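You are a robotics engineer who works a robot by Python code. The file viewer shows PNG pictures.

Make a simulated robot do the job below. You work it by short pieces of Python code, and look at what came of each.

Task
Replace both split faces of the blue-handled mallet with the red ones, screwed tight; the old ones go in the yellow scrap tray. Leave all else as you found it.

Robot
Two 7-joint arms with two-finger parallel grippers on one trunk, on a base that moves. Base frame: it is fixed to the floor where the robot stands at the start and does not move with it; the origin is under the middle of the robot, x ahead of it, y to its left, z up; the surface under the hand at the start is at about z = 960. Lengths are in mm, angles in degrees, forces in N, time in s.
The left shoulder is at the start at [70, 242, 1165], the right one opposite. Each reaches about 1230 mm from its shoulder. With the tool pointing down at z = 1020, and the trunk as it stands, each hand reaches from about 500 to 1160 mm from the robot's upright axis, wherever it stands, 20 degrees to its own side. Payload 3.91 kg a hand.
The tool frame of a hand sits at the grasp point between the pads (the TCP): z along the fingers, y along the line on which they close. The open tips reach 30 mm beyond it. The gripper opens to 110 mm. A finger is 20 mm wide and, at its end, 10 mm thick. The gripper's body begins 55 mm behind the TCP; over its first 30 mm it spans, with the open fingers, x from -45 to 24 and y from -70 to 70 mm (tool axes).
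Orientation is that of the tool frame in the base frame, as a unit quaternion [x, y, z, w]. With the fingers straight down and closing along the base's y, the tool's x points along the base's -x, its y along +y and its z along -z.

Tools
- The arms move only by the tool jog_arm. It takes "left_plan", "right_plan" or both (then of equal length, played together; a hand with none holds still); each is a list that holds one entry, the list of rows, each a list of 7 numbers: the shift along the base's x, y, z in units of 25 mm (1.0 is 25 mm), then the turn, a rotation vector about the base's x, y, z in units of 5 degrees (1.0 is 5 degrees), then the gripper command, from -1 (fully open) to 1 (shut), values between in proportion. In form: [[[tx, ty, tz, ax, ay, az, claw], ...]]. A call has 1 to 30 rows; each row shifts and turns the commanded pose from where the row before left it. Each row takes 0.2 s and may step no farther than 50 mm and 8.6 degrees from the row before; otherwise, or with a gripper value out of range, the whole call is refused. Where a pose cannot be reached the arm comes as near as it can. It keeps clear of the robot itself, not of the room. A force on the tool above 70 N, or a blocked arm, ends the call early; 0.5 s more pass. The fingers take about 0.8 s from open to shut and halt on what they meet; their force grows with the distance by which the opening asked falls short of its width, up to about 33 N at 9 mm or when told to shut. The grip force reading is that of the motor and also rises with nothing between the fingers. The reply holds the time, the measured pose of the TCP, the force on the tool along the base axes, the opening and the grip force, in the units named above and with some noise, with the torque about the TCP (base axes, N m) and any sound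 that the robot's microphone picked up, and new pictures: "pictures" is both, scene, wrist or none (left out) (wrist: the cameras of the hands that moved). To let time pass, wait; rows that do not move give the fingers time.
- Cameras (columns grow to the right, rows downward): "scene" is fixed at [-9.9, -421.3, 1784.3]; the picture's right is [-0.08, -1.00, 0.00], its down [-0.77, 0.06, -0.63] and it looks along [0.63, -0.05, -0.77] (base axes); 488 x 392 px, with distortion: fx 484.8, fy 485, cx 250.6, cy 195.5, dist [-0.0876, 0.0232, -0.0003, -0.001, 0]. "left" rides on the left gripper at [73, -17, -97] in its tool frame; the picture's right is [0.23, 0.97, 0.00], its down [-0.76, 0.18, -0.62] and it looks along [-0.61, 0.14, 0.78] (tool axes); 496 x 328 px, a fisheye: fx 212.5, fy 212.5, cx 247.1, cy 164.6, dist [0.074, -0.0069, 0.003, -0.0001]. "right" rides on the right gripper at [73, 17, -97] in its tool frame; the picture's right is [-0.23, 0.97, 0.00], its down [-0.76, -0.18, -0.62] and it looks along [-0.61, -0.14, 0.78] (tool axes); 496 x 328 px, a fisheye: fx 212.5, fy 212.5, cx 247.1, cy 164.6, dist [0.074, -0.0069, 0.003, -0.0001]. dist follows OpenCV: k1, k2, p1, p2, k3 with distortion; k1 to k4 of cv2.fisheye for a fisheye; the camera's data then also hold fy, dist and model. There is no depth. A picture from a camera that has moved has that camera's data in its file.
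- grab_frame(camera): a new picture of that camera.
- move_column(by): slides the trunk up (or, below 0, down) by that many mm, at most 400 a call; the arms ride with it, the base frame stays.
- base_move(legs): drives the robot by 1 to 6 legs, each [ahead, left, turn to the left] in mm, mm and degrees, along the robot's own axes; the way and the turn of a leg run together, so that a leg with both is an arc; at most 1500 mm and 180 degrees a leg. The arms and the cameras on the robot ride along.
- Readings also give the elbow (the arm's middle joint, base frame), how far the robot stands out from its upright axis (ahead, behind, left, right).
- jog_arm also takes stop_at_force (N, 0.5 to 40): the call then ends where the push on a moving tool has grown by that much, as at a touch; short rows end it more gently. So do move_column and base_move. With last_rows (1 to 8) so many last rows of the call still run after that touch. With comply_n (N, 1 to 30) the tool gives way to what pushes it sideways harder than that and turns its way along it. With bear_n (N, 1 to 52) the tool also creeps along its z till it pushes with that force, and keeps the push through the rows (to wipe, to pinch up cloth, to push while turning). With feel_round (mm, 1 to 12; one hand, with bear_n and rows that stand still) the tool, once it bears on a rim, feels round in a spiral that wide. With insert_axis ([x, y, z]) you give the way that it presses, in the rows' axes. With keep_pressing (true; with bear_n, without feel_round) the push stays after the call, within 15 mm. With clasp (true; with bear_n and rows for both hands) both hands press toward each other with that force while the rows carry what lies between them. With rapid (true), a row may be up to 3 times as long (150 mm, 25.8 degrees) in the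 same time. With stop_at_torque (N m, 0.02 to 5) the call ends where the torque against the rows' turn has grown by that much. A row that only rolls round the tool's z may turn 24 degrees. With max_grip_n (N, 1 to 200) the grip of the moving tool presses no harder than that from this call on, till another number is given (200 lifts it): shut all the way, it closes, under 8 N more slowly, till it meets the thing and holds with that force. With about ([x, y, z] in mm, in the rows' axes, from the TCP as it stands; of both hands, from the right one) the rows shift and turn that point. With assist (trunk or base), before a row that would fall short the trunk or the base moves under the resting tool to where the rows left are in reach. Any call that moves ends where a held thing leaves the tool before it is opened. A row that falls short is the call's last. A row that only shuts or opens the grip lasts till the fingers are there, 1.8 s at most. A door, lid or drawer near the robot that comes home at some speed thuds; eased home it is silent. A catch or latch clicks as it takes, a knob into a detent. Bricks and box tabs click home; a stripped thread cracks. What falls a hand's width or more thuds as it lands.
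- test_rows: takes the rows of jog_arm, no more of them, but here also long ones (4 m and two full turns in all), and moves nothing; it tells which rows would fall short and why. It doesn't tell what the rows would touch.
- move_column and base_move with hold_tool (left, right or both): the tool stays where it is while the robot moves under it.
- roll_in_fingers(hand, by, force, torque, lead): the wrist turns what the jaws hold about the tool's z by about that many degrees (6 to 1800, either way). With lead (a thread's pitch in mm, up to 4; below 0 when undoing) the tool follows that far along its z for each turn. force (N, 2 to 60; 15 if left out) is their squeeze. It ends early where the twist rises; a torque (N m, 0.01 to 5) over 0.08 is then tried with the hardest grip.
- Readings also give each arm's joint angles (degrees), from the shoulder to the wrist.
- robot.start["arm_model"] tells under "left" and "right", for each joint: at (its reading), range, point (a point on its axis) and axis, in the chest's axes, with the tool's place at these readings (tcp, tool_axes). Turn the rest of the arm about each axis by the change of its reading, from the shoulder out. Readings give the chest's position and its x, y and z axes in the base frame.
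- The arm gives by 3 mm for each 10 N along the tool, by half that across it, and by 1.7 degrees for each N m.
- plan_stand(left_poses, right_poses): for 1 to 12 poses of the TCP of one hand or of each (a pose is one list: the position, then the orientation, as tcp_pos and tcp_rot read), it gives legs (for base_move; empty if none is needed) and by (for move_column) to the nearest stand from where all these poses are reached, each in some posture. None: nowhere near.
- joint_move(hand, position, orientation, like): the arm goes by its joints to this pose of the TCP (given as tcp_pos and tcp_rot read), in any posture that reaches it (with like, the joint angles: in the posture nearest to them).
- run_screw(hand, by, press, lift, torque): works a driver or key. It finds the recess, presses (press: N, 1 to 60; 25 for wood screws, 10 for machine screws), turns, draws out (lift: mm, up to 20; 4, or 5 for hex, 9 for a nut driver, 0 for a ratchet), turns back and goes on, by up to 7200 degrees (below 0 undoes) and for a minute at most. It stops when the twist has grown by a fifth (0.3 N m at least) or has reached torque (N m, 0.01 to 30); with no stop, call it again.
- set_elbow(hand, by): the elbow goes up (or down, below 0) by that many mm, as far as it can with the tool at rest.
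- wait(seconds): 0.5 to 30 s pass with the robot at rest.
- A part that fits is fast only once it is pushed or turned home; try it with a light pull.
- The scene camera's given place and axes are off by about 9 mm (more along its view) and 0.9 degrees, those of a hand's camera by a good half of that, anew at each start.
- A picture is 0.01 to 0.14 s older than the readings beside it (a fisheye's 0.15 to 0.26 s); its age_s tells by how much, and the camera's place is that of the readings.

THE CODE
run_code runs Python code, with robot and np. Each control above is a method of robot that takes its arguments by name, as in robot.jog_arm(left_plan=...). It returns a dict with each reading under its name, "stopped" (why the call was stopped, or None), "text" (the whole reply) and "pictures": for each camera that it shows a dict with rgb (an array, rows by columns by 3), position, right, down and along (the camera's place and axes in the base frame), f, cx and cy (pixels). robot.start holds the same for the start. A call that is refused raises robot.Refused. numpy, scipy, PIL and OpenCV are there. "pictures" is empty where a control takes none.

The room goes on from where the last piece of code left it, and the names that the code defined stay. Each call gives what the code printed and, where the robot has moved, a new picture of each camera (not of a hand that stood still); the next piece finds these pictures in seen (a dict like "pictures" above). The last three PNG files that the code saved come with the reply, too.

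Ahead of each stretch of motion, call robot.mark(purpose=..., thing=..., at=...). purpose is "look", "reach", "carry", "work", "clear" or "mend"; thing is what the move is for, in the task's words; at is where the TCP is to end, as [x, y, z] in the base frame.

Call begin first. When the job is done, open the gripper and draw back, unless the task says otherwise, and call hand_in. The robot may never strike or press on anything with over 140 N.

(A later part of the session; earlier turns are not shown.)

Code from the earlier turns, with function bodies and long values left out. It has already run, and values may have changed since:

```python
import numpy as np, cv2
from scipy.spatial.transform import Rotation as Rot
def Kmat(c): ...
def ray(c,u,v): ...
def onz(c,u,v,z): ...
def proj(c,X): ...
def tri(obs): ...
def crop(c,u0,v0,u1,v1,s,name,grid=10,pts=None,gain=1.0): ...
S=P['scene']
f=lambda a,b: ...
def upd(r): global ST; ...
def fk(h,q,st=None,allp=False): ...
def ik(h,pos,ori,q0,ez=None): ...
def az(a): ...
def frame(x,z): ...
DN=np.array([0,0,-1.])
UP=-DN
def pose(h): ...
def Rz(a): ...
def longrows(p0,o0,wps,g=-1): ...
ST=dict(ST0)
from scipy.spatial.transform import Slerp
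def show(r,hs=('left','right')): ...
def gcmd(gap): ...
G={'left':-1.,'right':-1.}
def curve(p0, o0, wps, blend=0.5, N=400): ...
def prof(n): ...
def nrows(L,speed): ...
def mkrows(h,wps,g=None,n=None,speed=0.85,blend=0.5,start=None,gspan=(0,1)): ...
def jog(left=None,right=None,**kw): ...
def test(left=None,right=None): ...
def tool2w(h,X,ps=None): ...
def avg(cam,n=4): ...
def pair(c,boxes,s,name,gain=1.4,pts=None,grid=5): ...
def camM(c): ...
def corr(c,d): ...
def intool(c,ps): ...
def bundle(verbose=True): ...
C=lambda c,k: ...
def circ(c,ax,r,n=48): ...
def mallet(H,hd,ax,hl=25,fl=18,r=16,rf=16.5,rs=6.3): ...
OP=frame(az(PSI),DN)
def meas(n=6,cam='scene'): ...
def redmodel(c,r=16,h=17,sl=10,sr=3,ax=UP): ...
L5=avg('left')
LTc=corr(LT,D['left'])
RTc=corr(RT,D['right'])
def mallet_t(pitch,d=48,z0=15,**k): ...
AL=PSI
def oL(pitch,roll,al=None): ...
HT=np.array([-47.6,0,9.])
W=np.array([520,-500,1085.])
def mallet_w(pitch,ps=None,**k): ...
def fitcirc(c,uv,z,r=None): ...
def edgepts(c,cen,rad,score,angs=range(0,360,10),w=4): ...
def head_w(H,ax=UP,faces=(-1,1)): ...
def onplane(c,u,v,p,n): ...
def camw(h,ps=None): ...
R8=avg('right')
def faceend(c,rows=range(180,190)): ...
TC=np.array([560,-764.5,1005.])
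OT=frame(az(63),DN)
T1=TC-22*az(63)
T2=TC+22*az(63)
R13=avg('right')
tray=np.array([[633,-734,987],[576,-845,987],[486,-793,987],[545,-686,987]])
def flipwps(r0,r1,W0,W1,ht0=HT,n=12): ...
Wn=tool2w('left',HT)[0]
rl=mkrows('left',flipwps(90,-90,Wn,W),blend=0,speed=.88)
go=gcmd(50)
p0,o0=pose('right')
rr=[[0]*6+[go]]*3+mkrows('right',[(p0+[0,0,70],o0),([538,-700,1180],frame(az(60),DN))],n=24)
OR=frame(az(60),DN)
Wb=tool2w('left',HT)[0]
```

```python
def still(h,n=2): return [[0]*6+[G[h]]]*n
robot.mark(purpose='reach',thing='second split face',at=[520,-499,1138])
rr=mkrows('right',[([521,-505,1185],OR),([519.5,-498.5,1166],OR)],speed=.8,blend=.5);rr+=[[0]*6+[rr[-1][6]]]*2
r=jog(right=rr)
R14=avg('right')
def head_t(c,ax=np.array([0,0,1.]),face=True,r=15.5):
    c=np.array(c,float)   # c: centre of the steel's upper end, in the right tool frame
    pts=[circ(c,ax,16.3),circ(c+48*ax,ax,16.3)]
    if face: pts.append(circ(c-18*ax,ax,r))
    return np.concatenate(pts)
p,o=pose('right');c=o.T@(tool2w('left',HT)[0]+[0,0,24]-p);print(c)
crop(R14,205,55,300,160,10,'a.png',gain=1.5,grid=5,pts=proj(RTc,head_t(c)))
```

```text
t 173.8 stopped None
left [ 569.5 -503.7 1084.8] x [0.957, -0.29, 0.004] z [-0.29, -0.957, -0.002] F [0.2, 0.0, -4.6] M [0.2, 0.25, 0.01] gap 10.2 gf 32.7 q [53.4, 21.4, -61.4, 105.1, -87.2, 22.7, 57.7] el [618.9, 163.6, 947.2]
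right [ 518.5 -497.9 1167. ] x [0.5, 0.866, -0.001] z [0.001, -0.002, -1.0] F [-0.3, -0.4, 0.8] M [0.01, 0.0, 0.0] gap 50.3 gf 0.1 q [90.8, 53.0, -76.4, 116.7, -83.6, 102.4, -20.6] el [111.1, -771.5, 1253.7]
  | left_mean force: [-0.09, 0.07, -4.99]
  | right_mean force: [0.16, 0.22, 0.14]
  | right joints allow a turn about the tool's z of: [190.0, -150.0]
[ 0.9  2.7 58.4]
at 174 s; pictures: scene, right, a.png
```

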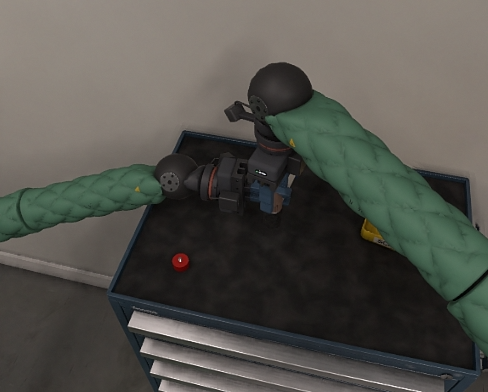

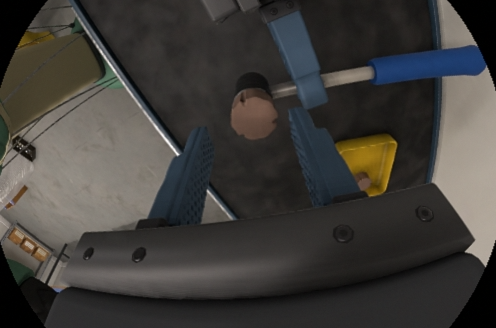

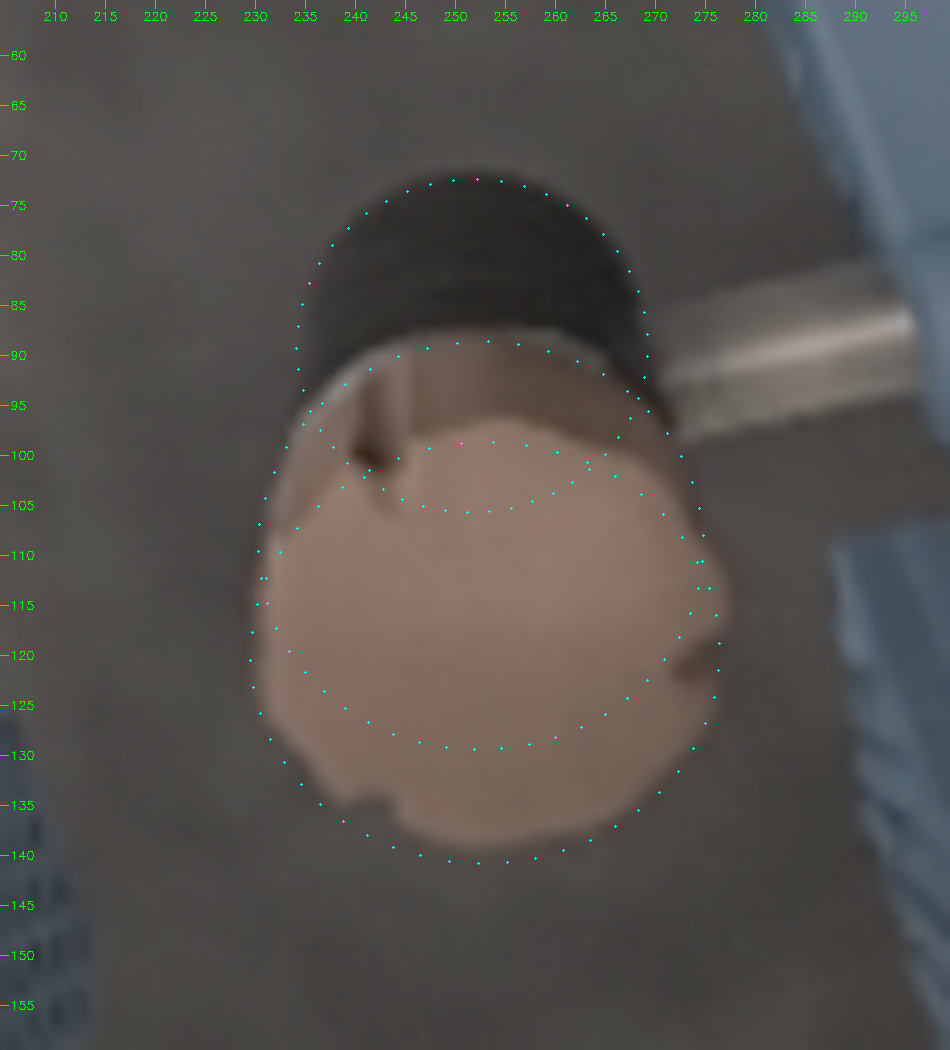

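```python
p0,o0=pose('right')
rr=mkrows('right',[(p0+[3,-.7,-28.2],o0)],g=gcmd(42),speed=.3)
rr+=[[0]*6+[rr[-1][6]]]+[[0]*6+[1.]]*3
r=jog(right=rr,pictures='none')
R15=avg('right')
pair(R8,[(R8,205,70,300,180),(R15,205,70,300,180)],7,'a.png',grid=5,pts=proj(RTc,head_t([0,0,32])))
```

```text
t 175.4 stopped None
left [ 569.4 -504.  1084.8] x [0.958, -0.287, 0.004] z [-0.287, -0.958, -0.002] F [-1.4, 0.0, -3.0] M [0.22, 0.24, 0.03] gap 10.2 gf 33.2 q [53.5, 21.5, -61.5, 105.1, -87.4, 22.6, 57.9] el [618.9, 163.6, 947.2]
right [ 522.  -499.  1136.7] x [0.5, 0.866, 0.004] z [-0.0, 0.004, -1.0] F [0.7, 0.0, 0.2] M [0.02, -0.01, -0.06] gap 31.4 gf 32.8 q [88.7, 53.1, -77.2, 116.9, -85.9, 100.7, -20.9] el [112.1, -770.8, 1237.6]
  | left_mean force: [-0.36, 0.29, -4.13]
  | right_mean force: [0.77, -0.18, -0.44]
  | right joints allow a turn about the tool's z of: [190.0, -150.0]
at 175 s; pictures: scene, right, a.png
```

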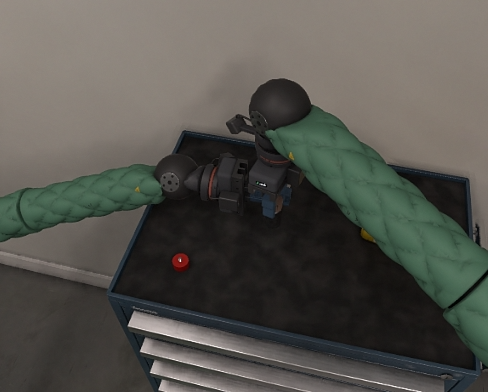

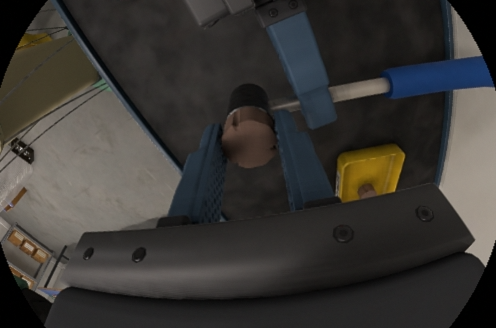

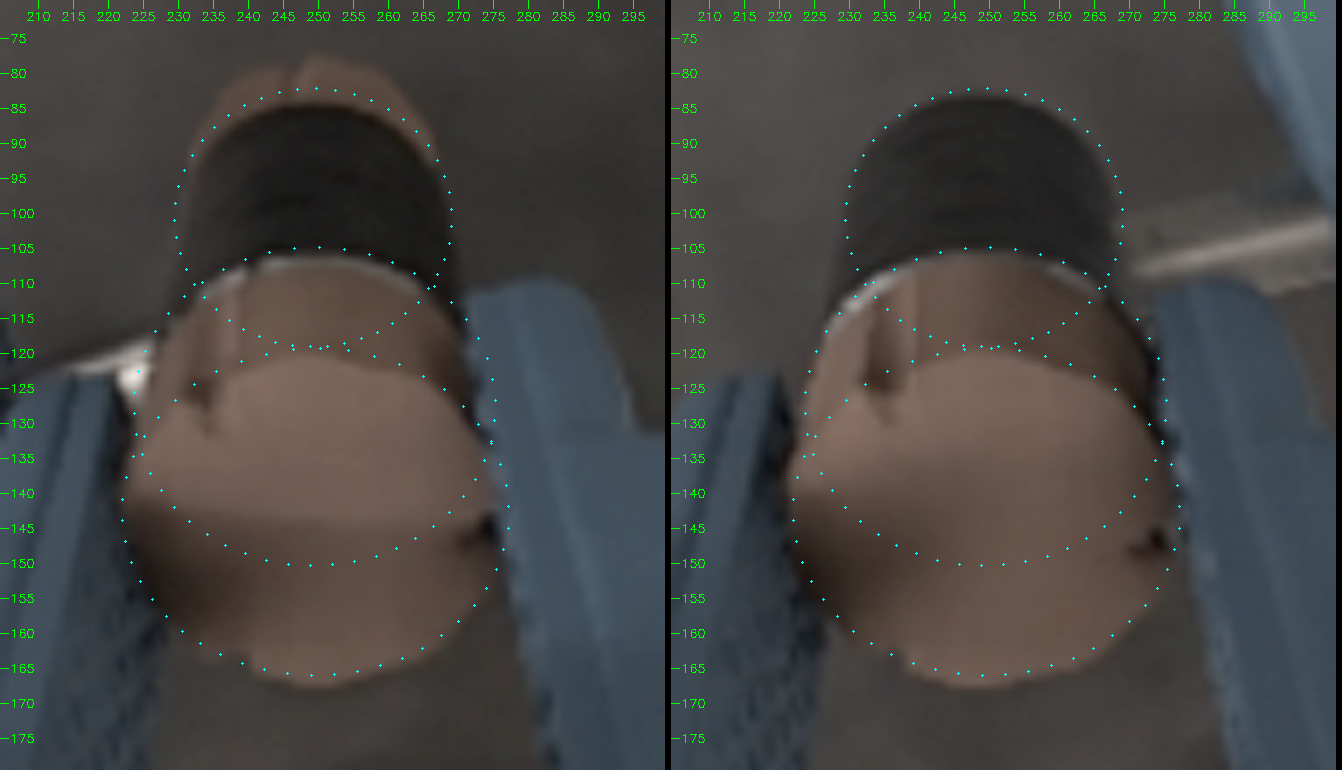

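```python
go=gcmd(37)
robot.mark(purpose='mend',thing='second split face',at=[522,-499,1140])
r=jog(right=[[0,0,0,0,0,0,go],[0,0,.16,0,0,0,go],[0,0,0,0,0,0,go],[0,0,0,0,0,0,1],[0,0,0,0,0,0,1]],pictures='none')
if ST['right_finger_gap']<30.5:
    robot.mark(purpose='work',thing='second split face',at=[522,-499,1144])
    r=jog(right=[[0,0,0,0,0,.6,1]]*2,pictures='none')
R15=avg('right')
pair(R8,[(R8,205,70,300,180),(R15,205,70,300,180)],7,'a.png',grid=5,pts=proj(RTc,head_t([0,0,32])))
```

```text
t 177.3 stopped None
left [ 569.5 -504.1 1084.7] x [0.957, -0.29, 0.001] z [-0.29, -0.957, -0.002] F [0.9, -0.1, -4.7] M [0.22, 0.27, -0.03] gap 10.2 gf 33.1 q [53.5, 21.4, -61.4, 105.0, -87.2, 22.7, 57.7] el [618.9, 163.6, 947.2]
right [ 522.8 -499.6 1141. ] x [0.498, 0.867, 0.005] z [-0.001, 0.006, -1.0] F [0.0, 0.1, 0.1] M [0.0, -0.03, 0.01] gap 29.3 gf 33.1 q [88.9, 53.0, -76.9, 116.7, -85.4, 101.0, -20.9] el [109.1, -771.0, 1236.3]
  | left_mean force: [0.01, -0.03, -4.71]
  | right_mean force: [0.05, 0.08, 0.17]
  | right joints allow a turn about the tool's z of: [190.0, -150.0]
t 178.2 stopped None
left [ 569.1 -503.7 1084.9] x [0.96, -0.282, 0.007] z [-0.282, -0.96, -0.002] F [-1.6, 1.3, -4.0] M [0.2, 0.23, 0.24] gap 10.2 gf 32.8 q [53.8, 21.7, -61.9, 105.3, -88.3, 22.1, 58.9] el [622.3, 162.9, 944.9]
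right [ 522.3 -499.4 1141.1] x [0.419, 0.908, 0.003] z [0.001, 0.003, -1.0] F [2.3, -1.0, -1.2] M [-0.08, -0.05, -0.3] gap 29.3 gf 33.4 q [89.7, 53.1, -77.8, 116.8, -85.2, 100.6, -26.2] el [108.3, -769.8, 1241.2]
  | right joints allow a turn about the tool's z of: [200.0, -140.0]
at 178 s; pictures: scene, right, a.png
```

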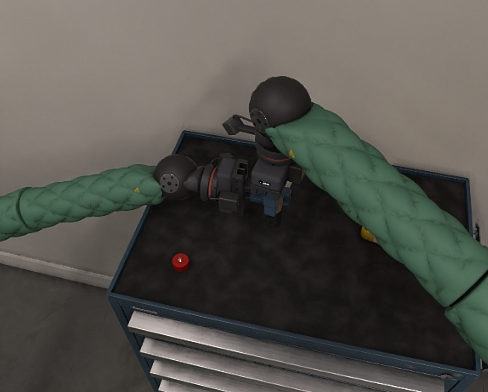

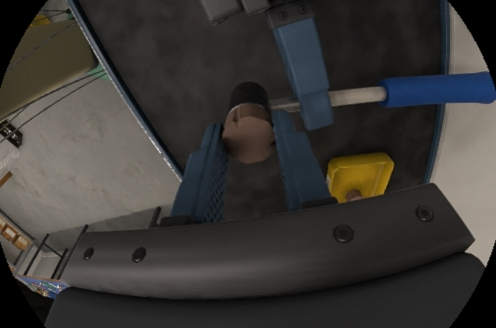

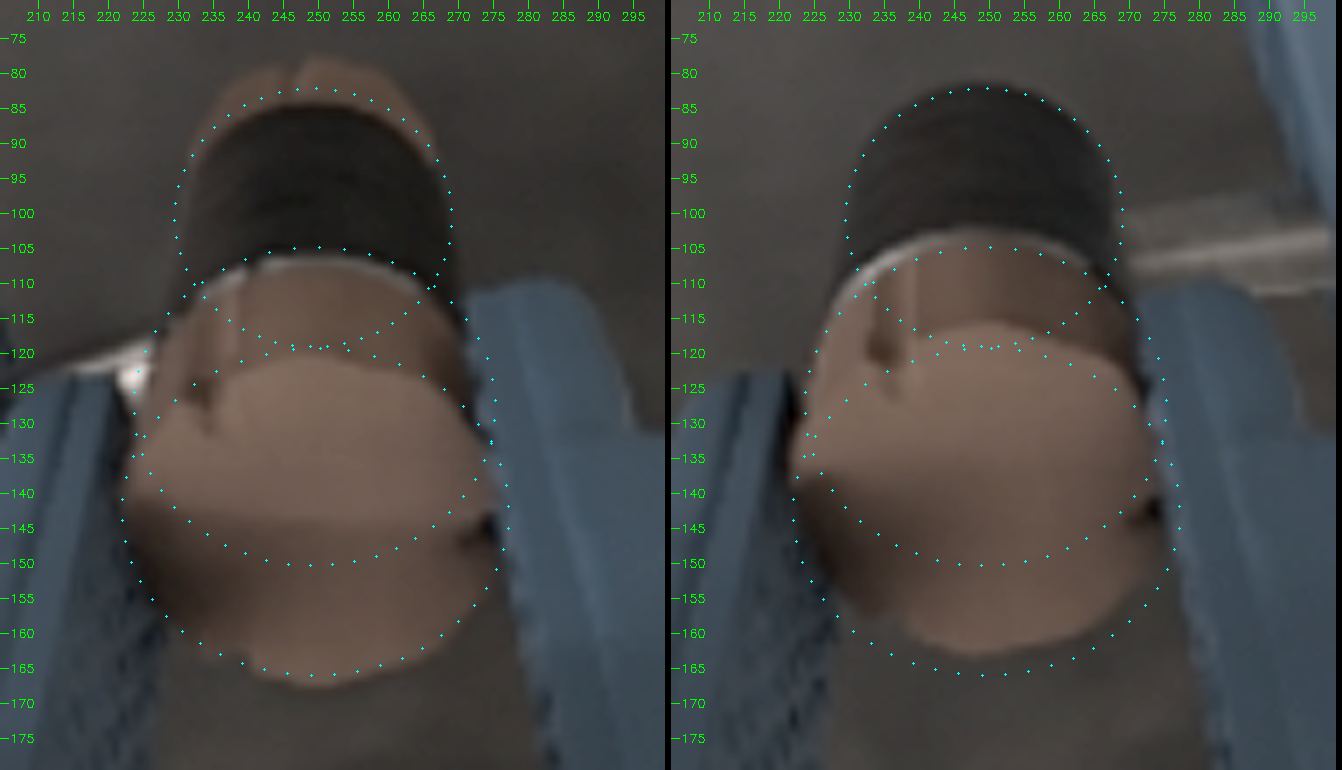

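```python
r=jog(right=[[0,0,0,0,0,.8,1]]*2,pictures='none')
r=jog(right=[[0,0,0,0,0,1.5,1]]*4,pictures='none')
if abs(ST['right_moment'][2])<.25:
    r=show(robot.roll_in_fingers(hand='right',by=-1800,force=15,lead=-1.0))
R16=avg('right')
crop(R16,205,70,300,180,7,'a.png',grid=5,pts=proj(RTc,head_t([0,0,32])))
```

```text
t 179.0 stopped None
left [ 569.2 -503.7 1084.6] x [0.959, -0.284, 0.007] z [-0.284, -0.959, -0.002] F [-2.6, 2.5, -3.5] M [0.16, 0.16, 0.17] gap 10.2 gf 32.7 q [53.7, 21.6, -61.7, 105.2, -87.8, 22.3, 58.3] el [621.9, 166.3, 945.6]
right [ 522.5 -499.3 1140.9] x [0.28, 0.96, 0.0] z [0.0, 0.0, -1.0] F [2.2, -2.6, 0.7] M [-0.03, -0.04, -0.24] gap 29.3 gf 33.1 q [89.4, 53.1, -77.4, 116.8, -85.3, 100.7, -34.6] el [107.0, -770.9, 1240.6]
  | right joints allow a turn about the tool's z of: [210.0, -130.0]
t 180.3 stopped None
left [ 568.4 -504.  1083.4] x [0.956, -0.294, 0.008] z [-0.294, -0.956, -0.003] F [-3.9, 1.8, -3.8] M [0.14, 0.07, -0.01] gap 10.2 gf 32.4 q [53.6, 21.5, -61.5, 105.2, -87.3, 22.7, 57.7] el [622.3, 162.2, 943.6]
right [ 521.3 -497.6 1141.9] x [-0.241, 0.97, 0.002] z [0.002, 0.003, -1.0] F [4.4, -2.2, 0.5] M [-0.06, -0.02, -0.08] gap 29.3 gf 32.6 q [88.4, 53.0, -76.1, 116.8, -85.7, 101.5, -64.7] el [108.4, -768.7, 1234.9]
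  | right joints allow a turn about the tool's z of: [240.0, -100.0]
t 251.0 stopped None
left [ 568.6 -503.9 1083. ] x [0.957, -0.29, 0.004] z [-0.29, -0.957, -0.002] F [0.4, -0.3, -4.0] M [0.23, 0.24, 0.0] gap 10.2 gf 33.4 q [53.6, 21.5, -61.6, 105.2, -87.4, 22.5, 58.0] el [621.6, 163.0, 949.1]
right [ 522.8 -499.1 1144.2] x [-0.999, -0.05, 0.014] z [-0.014, 0.01, -1.0] F [0.8, 0.4, -0.1] M [0.0, -0.01, -0.01] gap 46.1 gf 0.1 q [79.1, 50.7, -64.3, 116.4, -88.2, 108.6, -143.3] el [126.8, -762.0, 1183.8]
  | left_mean force: [0.17, -0.24, -4.78]
  | right_mean force: [-0.12, 0.35, 0.25]
  | fingers rolled: -980.0
  | strokes: 6
at 251 s; pictures: scene, right, a.png
```

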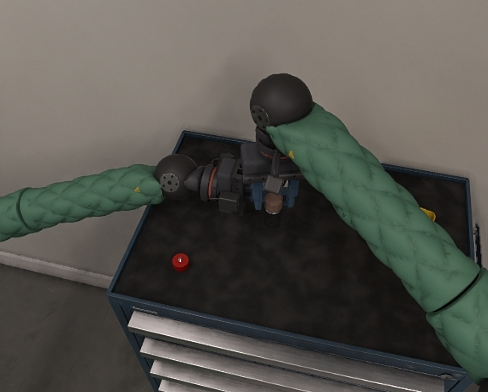

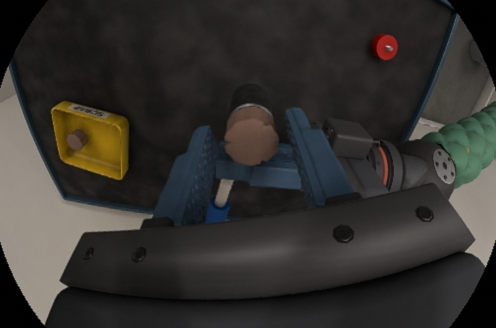

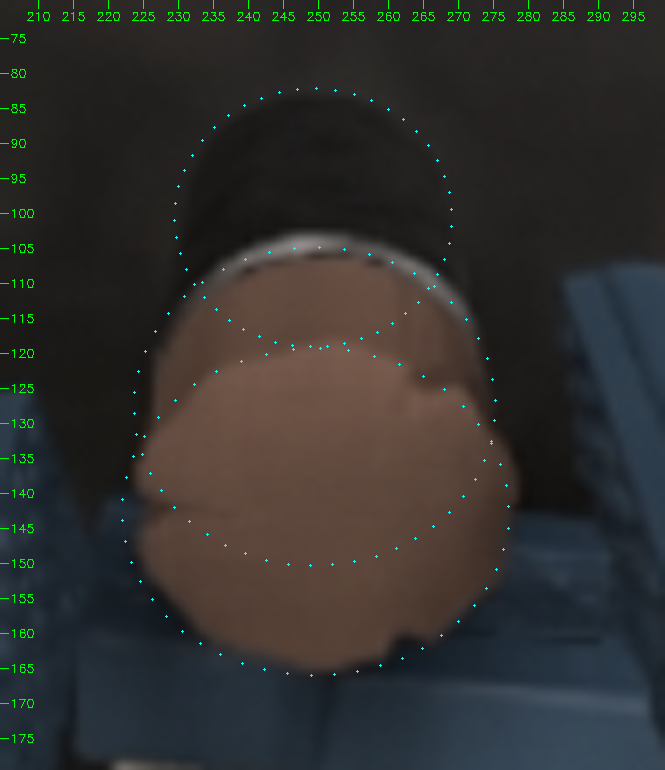

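```python
r=show(robot.roll_in_fingers(hand='right',by=-1800,force=15,lead=-1.0))
R17=avg('right')
crop(R17,205,70,300,180,7,'a.png',grid=5,pts=proj(RTc,head_t([0,0,42])))
```

```text
t 294.4 stopped it has come off its thread and is still held
left [ 568.4 -504.6 1082.8] x [0.956, -0.292, -0.002] z [-0.292, -0.956, -0.001] F [0.3, -0.7, -3.7] M [0.18, 0.25, 0.0] gap 10.2 gf 33.8 q [53.7, 21.6, -61.6, 105.2, -87.3, 22.6, 58.3] el [624.8, 163.1, 941.7]
right [ 523.5 -498.5 1149.4] x [-0.999, -0.048, 0.004] z [-0.004, 0.014, -1.0] F [-0.1, -0.2, -0.1] M [-0.01, 0.01, -0.01] gap 29.6 gf 16.0 q [82.4, 51.4, -67.5, 116.2, -86.7, 106.6, -143.3] el [120.8, -768.7, 1203.0]
  | fingers rolled: -540.0
  | strokes: 4
  | stopped: it has come off its thread and is still held
at 294 s; pictures: scene, right, a.png
```

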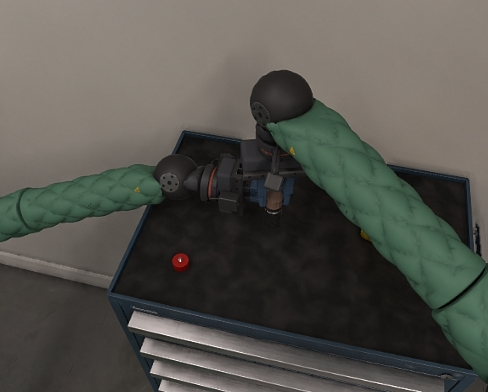

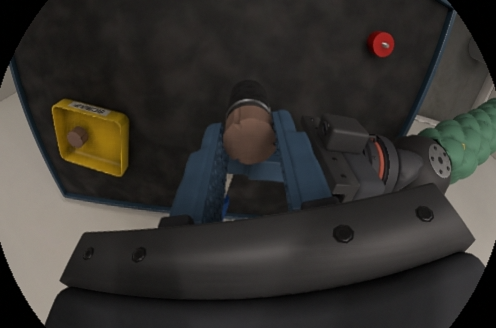

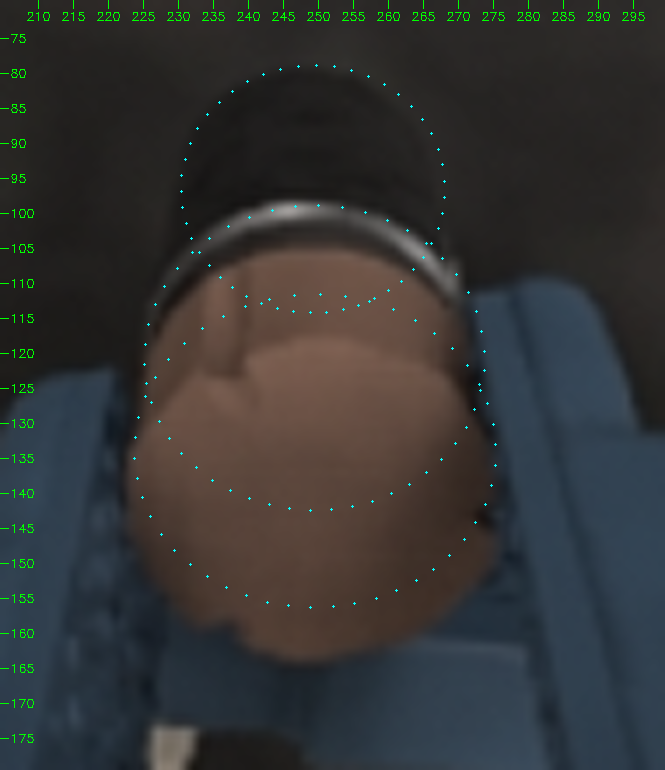

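```python
HOLE_B=pose('right')[0].copy();LB=pose('left')
print('first face in tray',onz(camw('right'),77,137,980),T1,T2)
T2=TC+24*az(63)
robot.mark(purpose='carry',thing='second split face',at=T2.tolist())
p0,o0=pose('right');G['right']=1.
w=[(p0+[0,0,30],o0),(p0+[12,-110,27],frame(az(140),DN)),(T2+[0,12,70],frame(az(70),DN)),(T2+[0,0,8],OT)]
rr=mkrows('right',w,speed=.9,blend=.45)
if test(None,rr):
    r=jog(right=rr,pictures='none')
    r=jog(right=[[0,0,-.16,0,0,0,1]]*4,stop_at_force=2.5,pictures='none')
```

```text
first face in tray [ 548.7 -786.   980. ] [ 550.  -784.1 1005. ] [ 570.  -744.9 1005. ]
test: every row is in reach
at 294 s; pictures: scene
```

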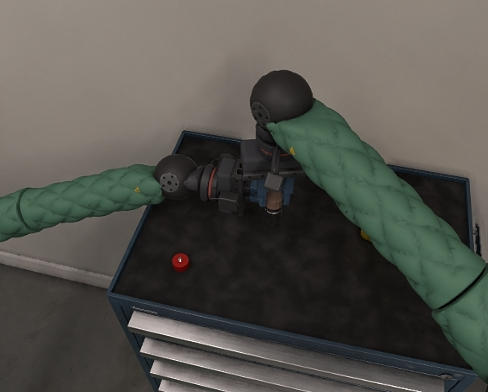

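```python
def test(left=None,right=None):
    a={}
    if left: a['left_plan']=[left]
    if right: a['right_plan']=[right]
    r=robot.test_rows(**a);print('test:',r['text']);return 'fall short' not in r['text'] and 'in reach' in r['text']
r=jog(right=rr,pictures='none')
r=jog(right=[[0,0,-.16,0,0,0,1]]*4,stop_at_force=2.5,pictures='none')
```

```text
t 298.9 stopped None
left [ 568.6 -504.5 1082.7] x [0.956, -0.292, -0.002] z [-0.292, -0.956, -0.001] F [1.1, 0.2, -4.3] M [0.19, 0.29, 0.02] gap 10.2 gf 33.3 q [53.5, 21.6, -61.5, 105.3, -87.0, 22.6, 57.9] el [622.4, 165.4, 944.5]
right [ 570.4 -742.5 1013.7] x [0.455, 0.89, 0.003] z [0.001, 0.003, -1.0] F [0.3, -0.4, 0.0] M [0.01, -0.02, -0.03] gap 29.4 gf 31.9 q [81.6, 58.0, -80.7, 93.0, -94.7, 91.9, -53.5] el [62.3, -781.2, 1197.8]
  | right joints allow a turn about the tool's z of: [220.0, -110.0]
t 300.2 stopped stopped in row 4 (right hand): the force on the tool changed by as much as was asked; the commanded pose now lies on the row's line, as far along as the tool got
left [ 568.7 -504.8 1082.6] x [0.956, -0.292, -0.002] z [-0.292, -0.956, -0.001] F [-0.1, -0.5, -4.7] M [0.18, 0.26, 0.03] gap 10.2 gf 32.6 q [53.5, 21.6, -61.5, 105.2, -87.0, 22.6, 57.9] el [621.6, 162.8, 943.1]
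right [ 569.6 -743.1 1006.3] x [0.453, 0.892, 0.003] z [0.001, 0.003, -1.0] F [0.8, 0.4, 1.1] M [-0.03, -0.01, 0.01] gap 29.4 gf 31.7 q [81.1, 57.9, -80.8, 92.8, -95.0, 91.4, -53.7] el [63.8, -777.0, 1197.7]
  | right joints allow a turn about the tool's z of: [220.0, -110.0]
  | stopped in row 4 (right hand): the force on the tool changed by as much as was asked; the commanded pose now lies on the row's line, as far along as the tool got
at 300 s; pictures: scene, right
```

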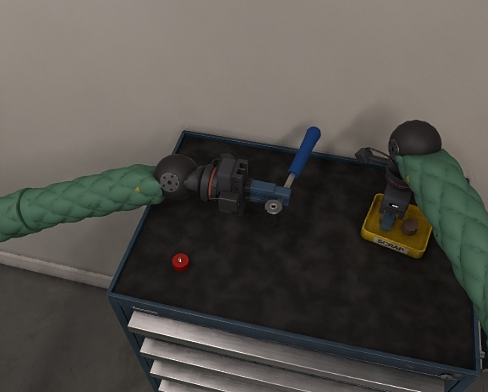

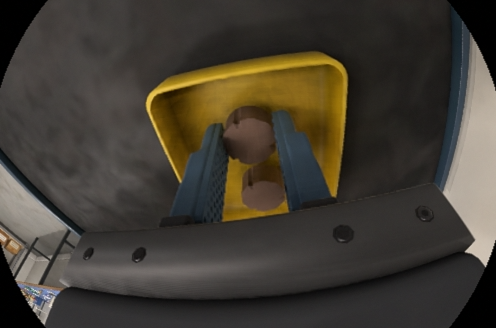

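```python
robot.mark(purpose='carry',thing='blue-handled mallet',at=[466,-509,992])
go=gcmd(50);G['right']=go
p0,o0=pose('right')
rr=[[0]*6+[go]]*2+mkrows('right',[(p0+[0,0,70],o0),([555,-740,1205],frame(az(60),DN))],speed=.9)
SAG=6.5;OS=oL(SAG,0);H0=np.array([480.3,-464.3,976.5]);PS=H0-OS@HT;print(PS)
p0,o0=pose('left')
wl=[]
for s in np.linspace(0,1,9)[1:]:
    p=p0+(PS+[0,0,10]-p0)*s;p[2]=p0[2]+(PS[2]+10-p0[2])*s**2.2
    wl.append((p,oL(90+(SAG-90)*s,-90*(1-s))))
for p,o in wl: print(p,(p+o@np.array([191,0,37])),(np.array([[x,y,z] for x in(-45,24) for y in(-70,70) for z in(-55,-85)])@o.T+p)[:,2].min().round())
rl=[[0]*6+[1.]]*7+mkrows('left',wl,blend=0,speed=.85)+[[0]*6+[1.]]
print(len(rl),len(rr));ok=test(rl,rr+[[0]*6+[go]]*(len(rl)-len(rr)))
```

```text
[ 466.9 -508.6  990.8]
[ 556.  -505.3 1081.8] [ 722.8 -600.7 1111.7] 1016.0
[ 543.3 -505.8 1078.7] [ 694.7 -614.8 1133.8] 1022.0
[ 530.5 -506.2 1073.1] [ 657.5 -635.2 1144.6] 1031.0
[ 517.8 -506.7 1064.8] [ 613.1 -658.3 1140.9] 1041.0
[ 505.1 -507.2 1053.5] [ 563.9 -679.7 1121.7] 1050.0
[ 492.4 -507.7 1039.2] [ 512.1 -695.1 1087.5] 1057.0
[ 479.6 -508.1 1021.6] [ 460.4 -700.8 1040.8] 1057.0
[ 466.9 -508.6 1000.8] [ 410.9 -694.3  985.7] 1050.0
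28 9
test: every row is in reach
at 300 s; pictures: scene
```

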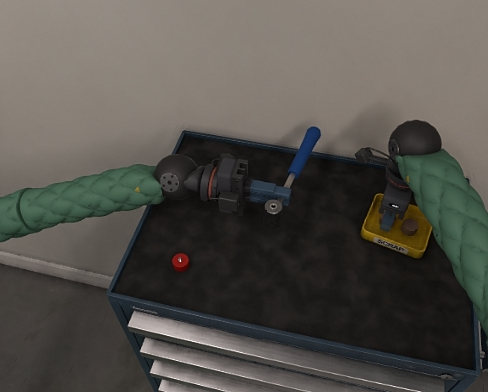

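```python
r=jog(rl,rr,pictures='both')
L18=avg('left');S18=avg('scene')
pair(L5,[(L5,150,0,320,230),(L18,150,0,320,230)],4,'a.png',grid=10)
X=np.array([[191,0,15+191*np.tan(np.radians(s))] for s in(0,3,6,9,12)])
crop(S18,230,190,440,310,6,'b.png',pts=proj(C(S18,'scene'),tool2w('left',X))+[1.5,.7])
```

```text
t 306.2 stopped None
left [ 465.8 -505.7 1004.6] x [-0.29, -0.949, 0.119] z [-0.022, -0.118, -0.993] F [0.3, -0.8, -1.9] M [-0.1, -0.01, 0.1] gap 10.2 gf 33.1 q [89.7, 6.3, -93.8, 99.8, -93.7, 79.4, 11.9] el [663.6, -18.3, 1234.1]
right [ 556.9 -738.4 1203.9] x [0.496, 0.868, -0.001] z [-0.003, 0.001, -1.0] F [0.1, 0.1, -0.9] M [0.0, 0.01, -0.01] gap 50.6 gf 0.0 q [92.2, 57.2, -75.1, 92.5, -88.6, 106.3, -49.6] el [68.0, -780.7, 1260.3]
  | left joints allow a turn about the tool's z of: [180.0, -160.0]
  | right joints allow a turn about the tool's z of: [220.0, -120.0]
at 306 s; pictures: scene, right, left, a.png, b.png
```

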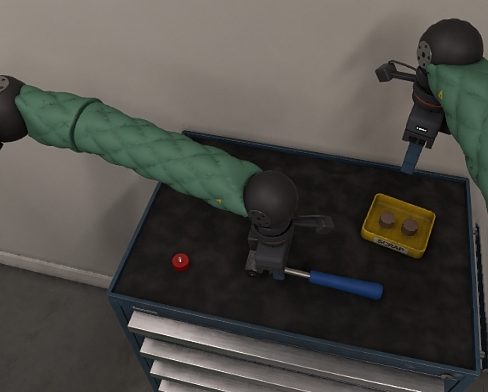

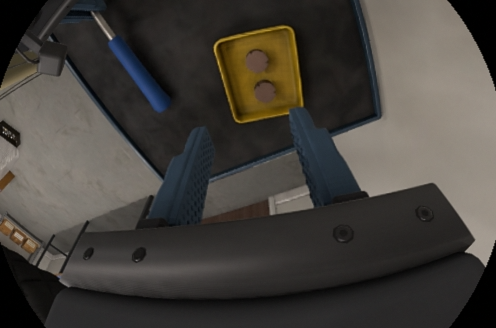

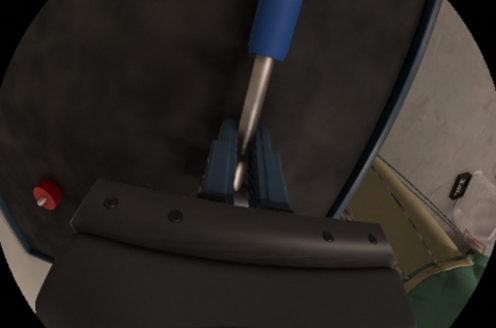

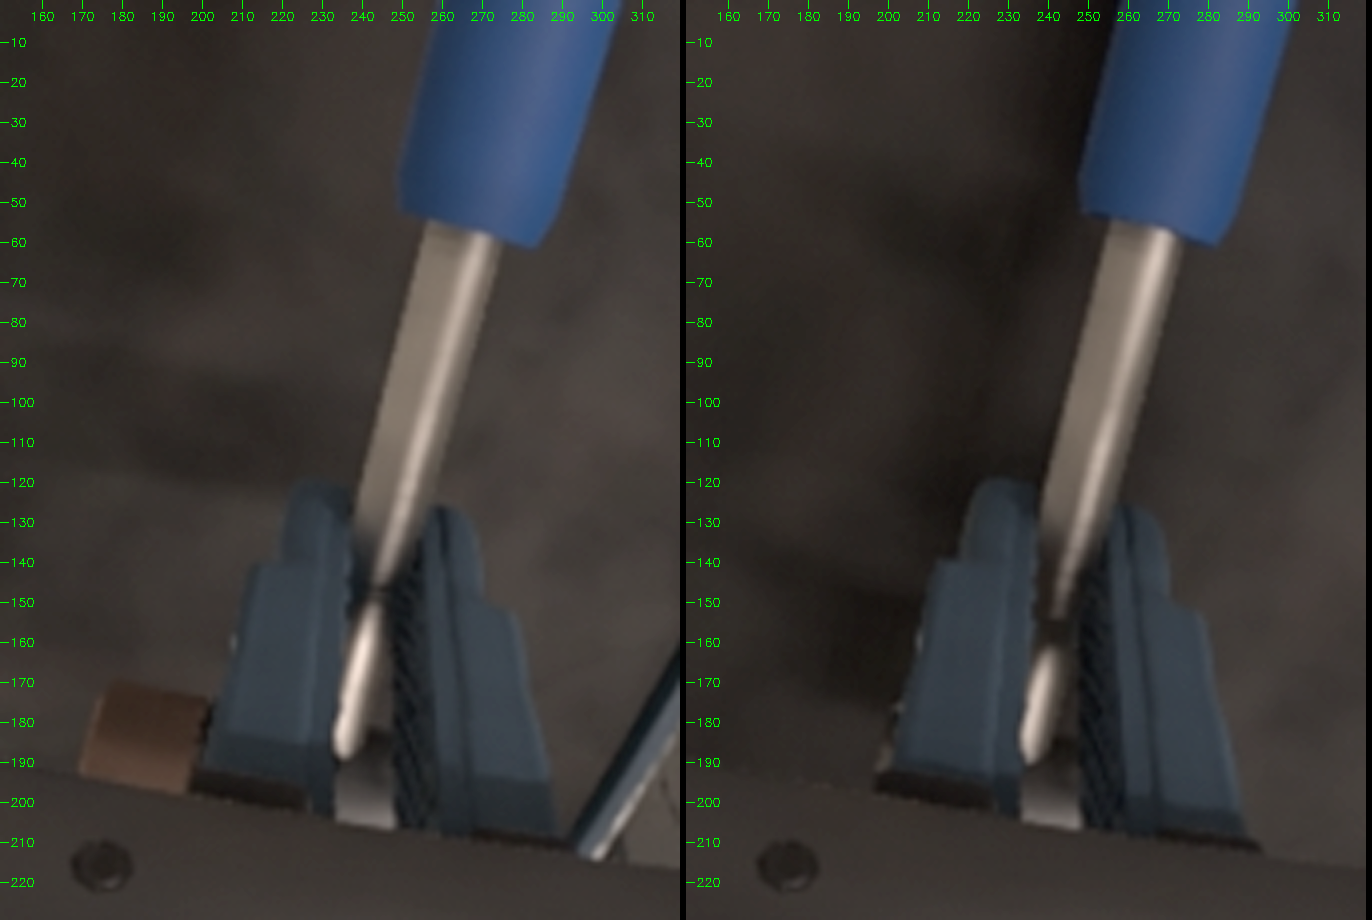

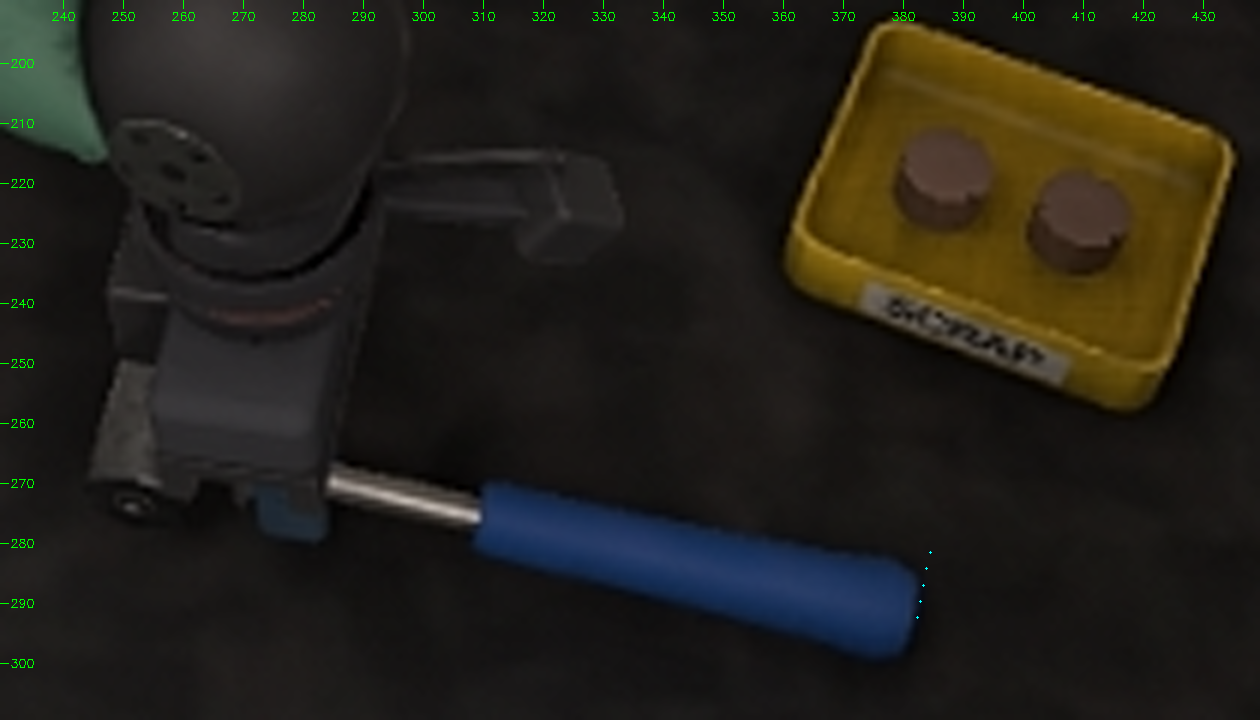

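```python
r=jog(left=[[0,-.02,-.13,0,0,0,1]]*4,stop_at_force=5,pictures='none')
def redmask(c):
    a=c['rgb'].astype(float);return (a[...,0]>1.9*a[...,1]+6)&(a[...,0]>1.9*a[...,2]+6)
crop(R17,360,25,400,65,16,'a.png',grid=5,gain=1.3)
print(onz(C(R17,'right'),381.5,44.7,978),onz(C(S,'scene'),180,259.7,978))
```

```text
t 307.8 stopped stopped in row 4 (left hand): the force on the tool changed by as much as was asked; the commanded pose now lies on the row's line, as far along as the tool got
left [ 466.1 -508.1  991.3] x [-0.288, -0.95, 0.123] z [-0.031, -0.12, -0.992] F [-1.1, -0.5, -2.2] M [0.04, 0.03, 0.02] gap 10.2 gf 32.6 q [88.9, 6.1, -94.2, 99.3, -94.2, 78.8, 11.6] el [666.0, -17.6, 1225.9]
right [ 556.1 -739.6 1203.6] x [0.496, 0.868, -0.001] z [-0.003, 0.001, -1.0] F [-0.9, 0.1, 0.8] M [-0.02, 0.0, 0.0] gap 50.6 gf 0.1 q [92.1, 57.2, -75.1, 92.5, -88.6, 106.3, -49.6] el [68.0, -780.7, 1260.3]
  | left joints allow a turn about the tool's z of: [180.0, -160.0]
  | stopped in row 4 (left hand): the force on the tool changed by as much as was asked; the commanded pose now lies on the row's line, as far along as the tool got
[ 503.4 -323.   978. ] [ 499.6 -318.1  978. ]
at 308 s; pictures: scene, left, a.png
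```

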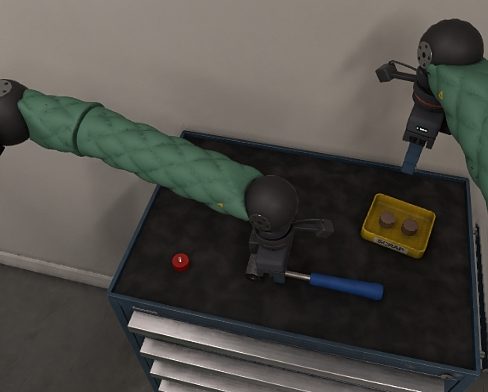

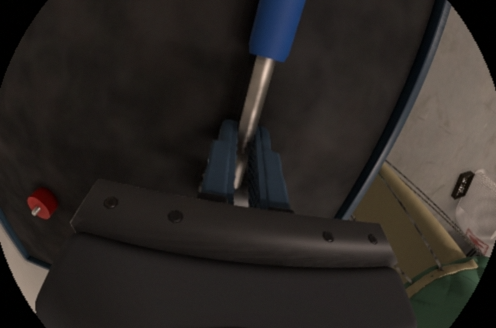

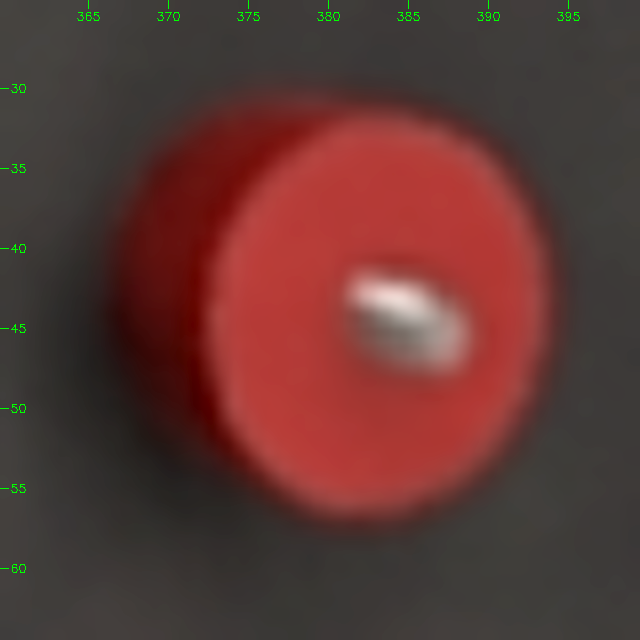

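```python
RN=np.array([502.,-320.5,978])
robot.mark(purpose='reach',thing='first red face',at=[502,-320.5,992])
go=gcmd(40);p0,o0=pose('left');G['left']=go
rl=[[0]*6+[gcmd(22)],[0]*6+[go]]+mkrows('left',[(p0+[0,5,58],OP),([498,-340,1049],OP),([502,-320.5,1025],OP)],g=gcmd(52),speed=.8)
rl+=[[0]*6+[rl[-1][6]]]*2
if test(rl):
    r=jog(rl,pictures='both')
    L19=avg('left');p,o=pose('left');c=o.T@(RN-p);print(c)
    crop(L19,205,75,290,165,10,'a.png',grid=5,gain=1.3,pts=proj(LTc,redmodel(c,r=15.5,h=18,sl=9,ax=o.T@UP)))
```

```text
test: every row is in reach
t 311.1 stopped None
left [ 501.9 -321.  1025.2] x [-0.29, -0.957, -0.005] z [-0.005, 0.006, -1.0] F [-0.5, -0.2, 0.6] M [-0.02, -0.02, -0.04] gap 51.8 gf 0.1 q [92.4, 23.3, -94.6, 117.8, -89.8, 85.8, 12.5] el [704.9, 137.0, 1258.9]
right [ 556.1 -738.7 1202.7] x [0.496, 0.868, -0.001] z [-0.003, 0.001, -1.0] F [0.3, -0.7, -0.7] M [0.02, 0.03, 0.0] gap 50.6 gf 0.1 q [92.0, 57.3, -75.1, 92.4, -88.6, 106.1, -49.8] el [70.3, -778.2, 1260.2]
  | left_mean force: [0.45, 0.26, 0.02]
  | right_mean force: [-0.05, 0.13, -0.02]
  | left joints allow a turn about the tool's z of: [180.0, -160.0]
[-0.3 -0.3 47.2]
at 311 s; pictures: scene, left, a.png
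```

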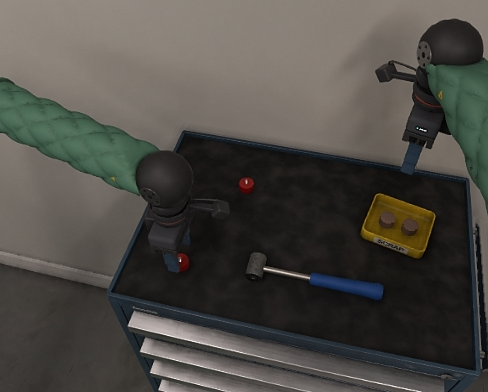

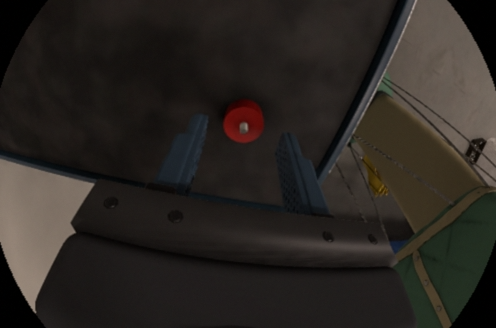

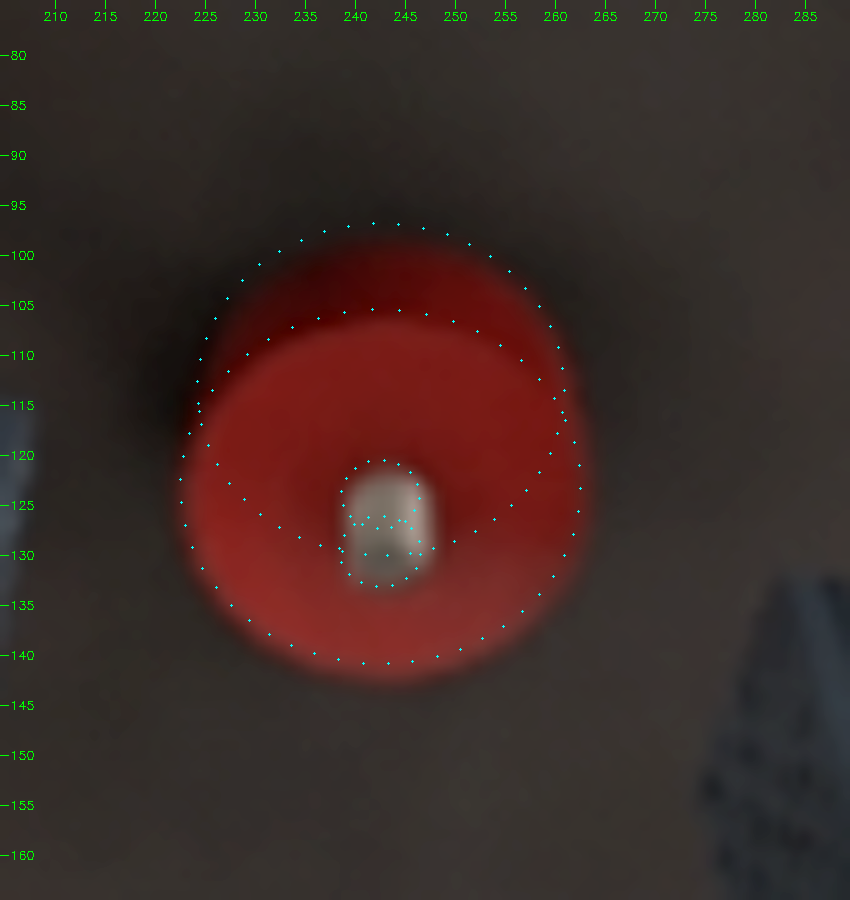

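```python
p0,o0=pose('left')
rl=mkrows('left',[(np.array([502.2,-319.9,992.8]),OP)],g=gcmd(44),speed=.3)
rl+=[[0]*6+[rl[-1][6]]]+[[0]*6+[1.]]*2
r=jog(rl,pictures='none')
L20=avg('left')
ZA=np.array([0,0,-1.])
crop(L20,200,95,290,190,10,'a.png',grid=5,gain=1.3,pts=proj(LTc,redmodel(np.array([0,0,14.5]),r=16,h=18,sl=9,ax=ZA)))
```

```text
t 313.2 stopped None
left [ 502.7 -320.7  993.8] x [-0.29, -0.957, -0.01] z [0.0, 0.01, -1.0] F [0.9, 1.0, 0.3] M [0.01, -0.04, 0.0] gap 29.3 gf 33.2 q [91.1, 23.2, -95.7, 117.6, -91.8, 85.1, 12.4] el [703.0, 135.9, 1235.5]
right [ 556.  -739.  1202.5] x [0.496, 0.868, -0.001] z [-0.003, 0.001, -1.0] F [0.6, 0.0, 0.4] M [-0.04, 0.0, -0.02] gap 50.6 gf 0.1 q [92.9, 57.1, -75.4, 92.0, -88.2, 106.6, -49.8] el [71.3, -783.4, 1258.1]
  | left_mean force: [0.18, 0.13, 0.52]
  | right_mean force: [0.09, 0.17, -0.3]
  | left joints allow a turn about the tool's z of: [180.0, -160.0]
at 313 s; pictures: scene, left, a.png
```

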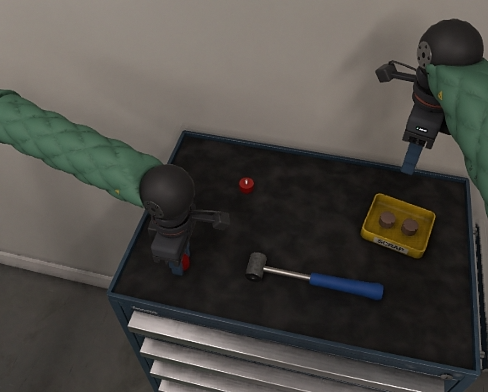

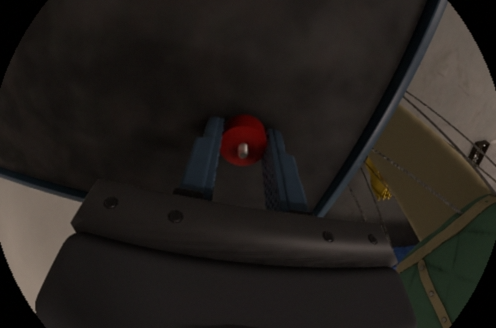

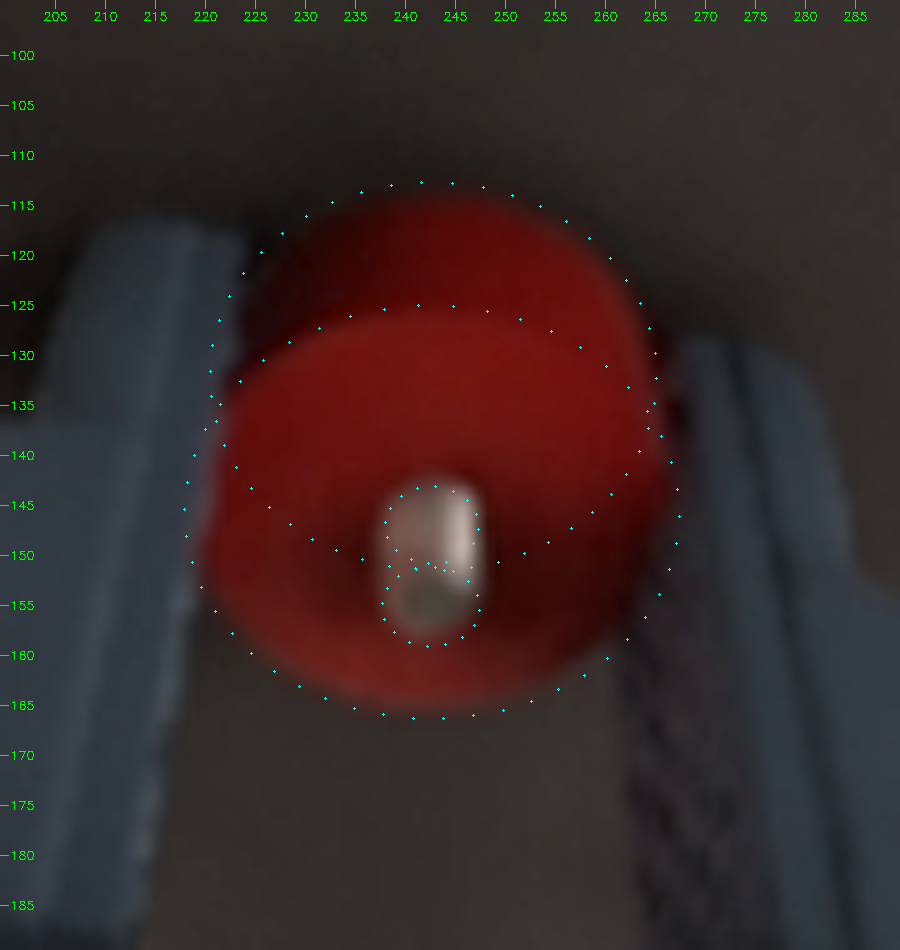

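```python
PH=np.array([530,-410,1125.]);OH=oL(90,0);ORH=frame(az(AL+90),az(AL+180))
robot.mark(purpose='carry',thing='first red face',at=PH.tolist())
def handover_rows():
    p0,o0=pose('left');wl=[(p0+[0,0,25],o0)]
    for s in np.linspace(0,1,7)[1:]:
        p=p0+[0,0,25]+(PH-p0-[0,0,25])*s;p[2]=p0[2]+25+(PH[2]-p0[2]-25)*(1-(1-s)**1.6);wl.append((p,oL(90*s,0)))
    pre=PH+78*az(AL)
    rr=mkrows('right',[(pre+25*az(AL)+[0,0,6],Slerp([0,1],Rot.from_matrix([pose('right')[1],ORH]))(.93).as_matrix()),(pre,ORH)],g=gcmd(50),speed=.85)
    rl=mkrows('left',wl,blend=.5,n=len(rr)-1)
    n=len(rr)+2
    return rl+[[0]*6+[rl[-1][6]]]*(n-len(rl)),rr+[[0]*6+[rr[-1][6]]]*2
G['right']=gcmd(50)
rl,rr=handover_rows();print(len(rl),np.linalg.norm(np.array(rl)[:,3:6],axis=1).max()*5)
if test(rl,rr):
    r=jog(rl,rr,pictures='both')
    R21=avg('right');L21=avg('left')
```

```text
21 6.3233434245445155
test: every row is in reach
t 318.1 stopped None
left [ 529.1 -410.2 1124.4] x [0.001, 0.003, 1.0] z [-0.286, -0.958, 0.003] F [0.1, 0.4, 0.1] M [0.0, 0.02, -0.03] gap 29.3 gf 33.1 q [62.7, 34.1, -71.2, 119.3, -97.4, 12.8, -11.2] el [664.0, 262.2, 1028.8]
right [ 509.3 -485.1 1127.7] x [0.956, -0.292, -0.001] z [0.292, 0.956, -0.002] F [1.1, -0.4, 1.0] M [-0.04, -0.01, 0.01] gap 50.6 gf 0.1 q [64.3, 66.9, -69.7, 112.2, -11.1, 54.6, 0.3] el [-39.5, -782.5, 1138.4]
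  | left_mean force: [-0.19, -0.2, -0.52]
  | right_mean force: [0.06, -0.01, -0.03]
  | left joints allow a turn about the tool's z of: [230.0, -190.0]
  | right joints allow a turn about the tool's z of: [210.0, -220.0]
at 318 s; pictures: scene, right, left
```

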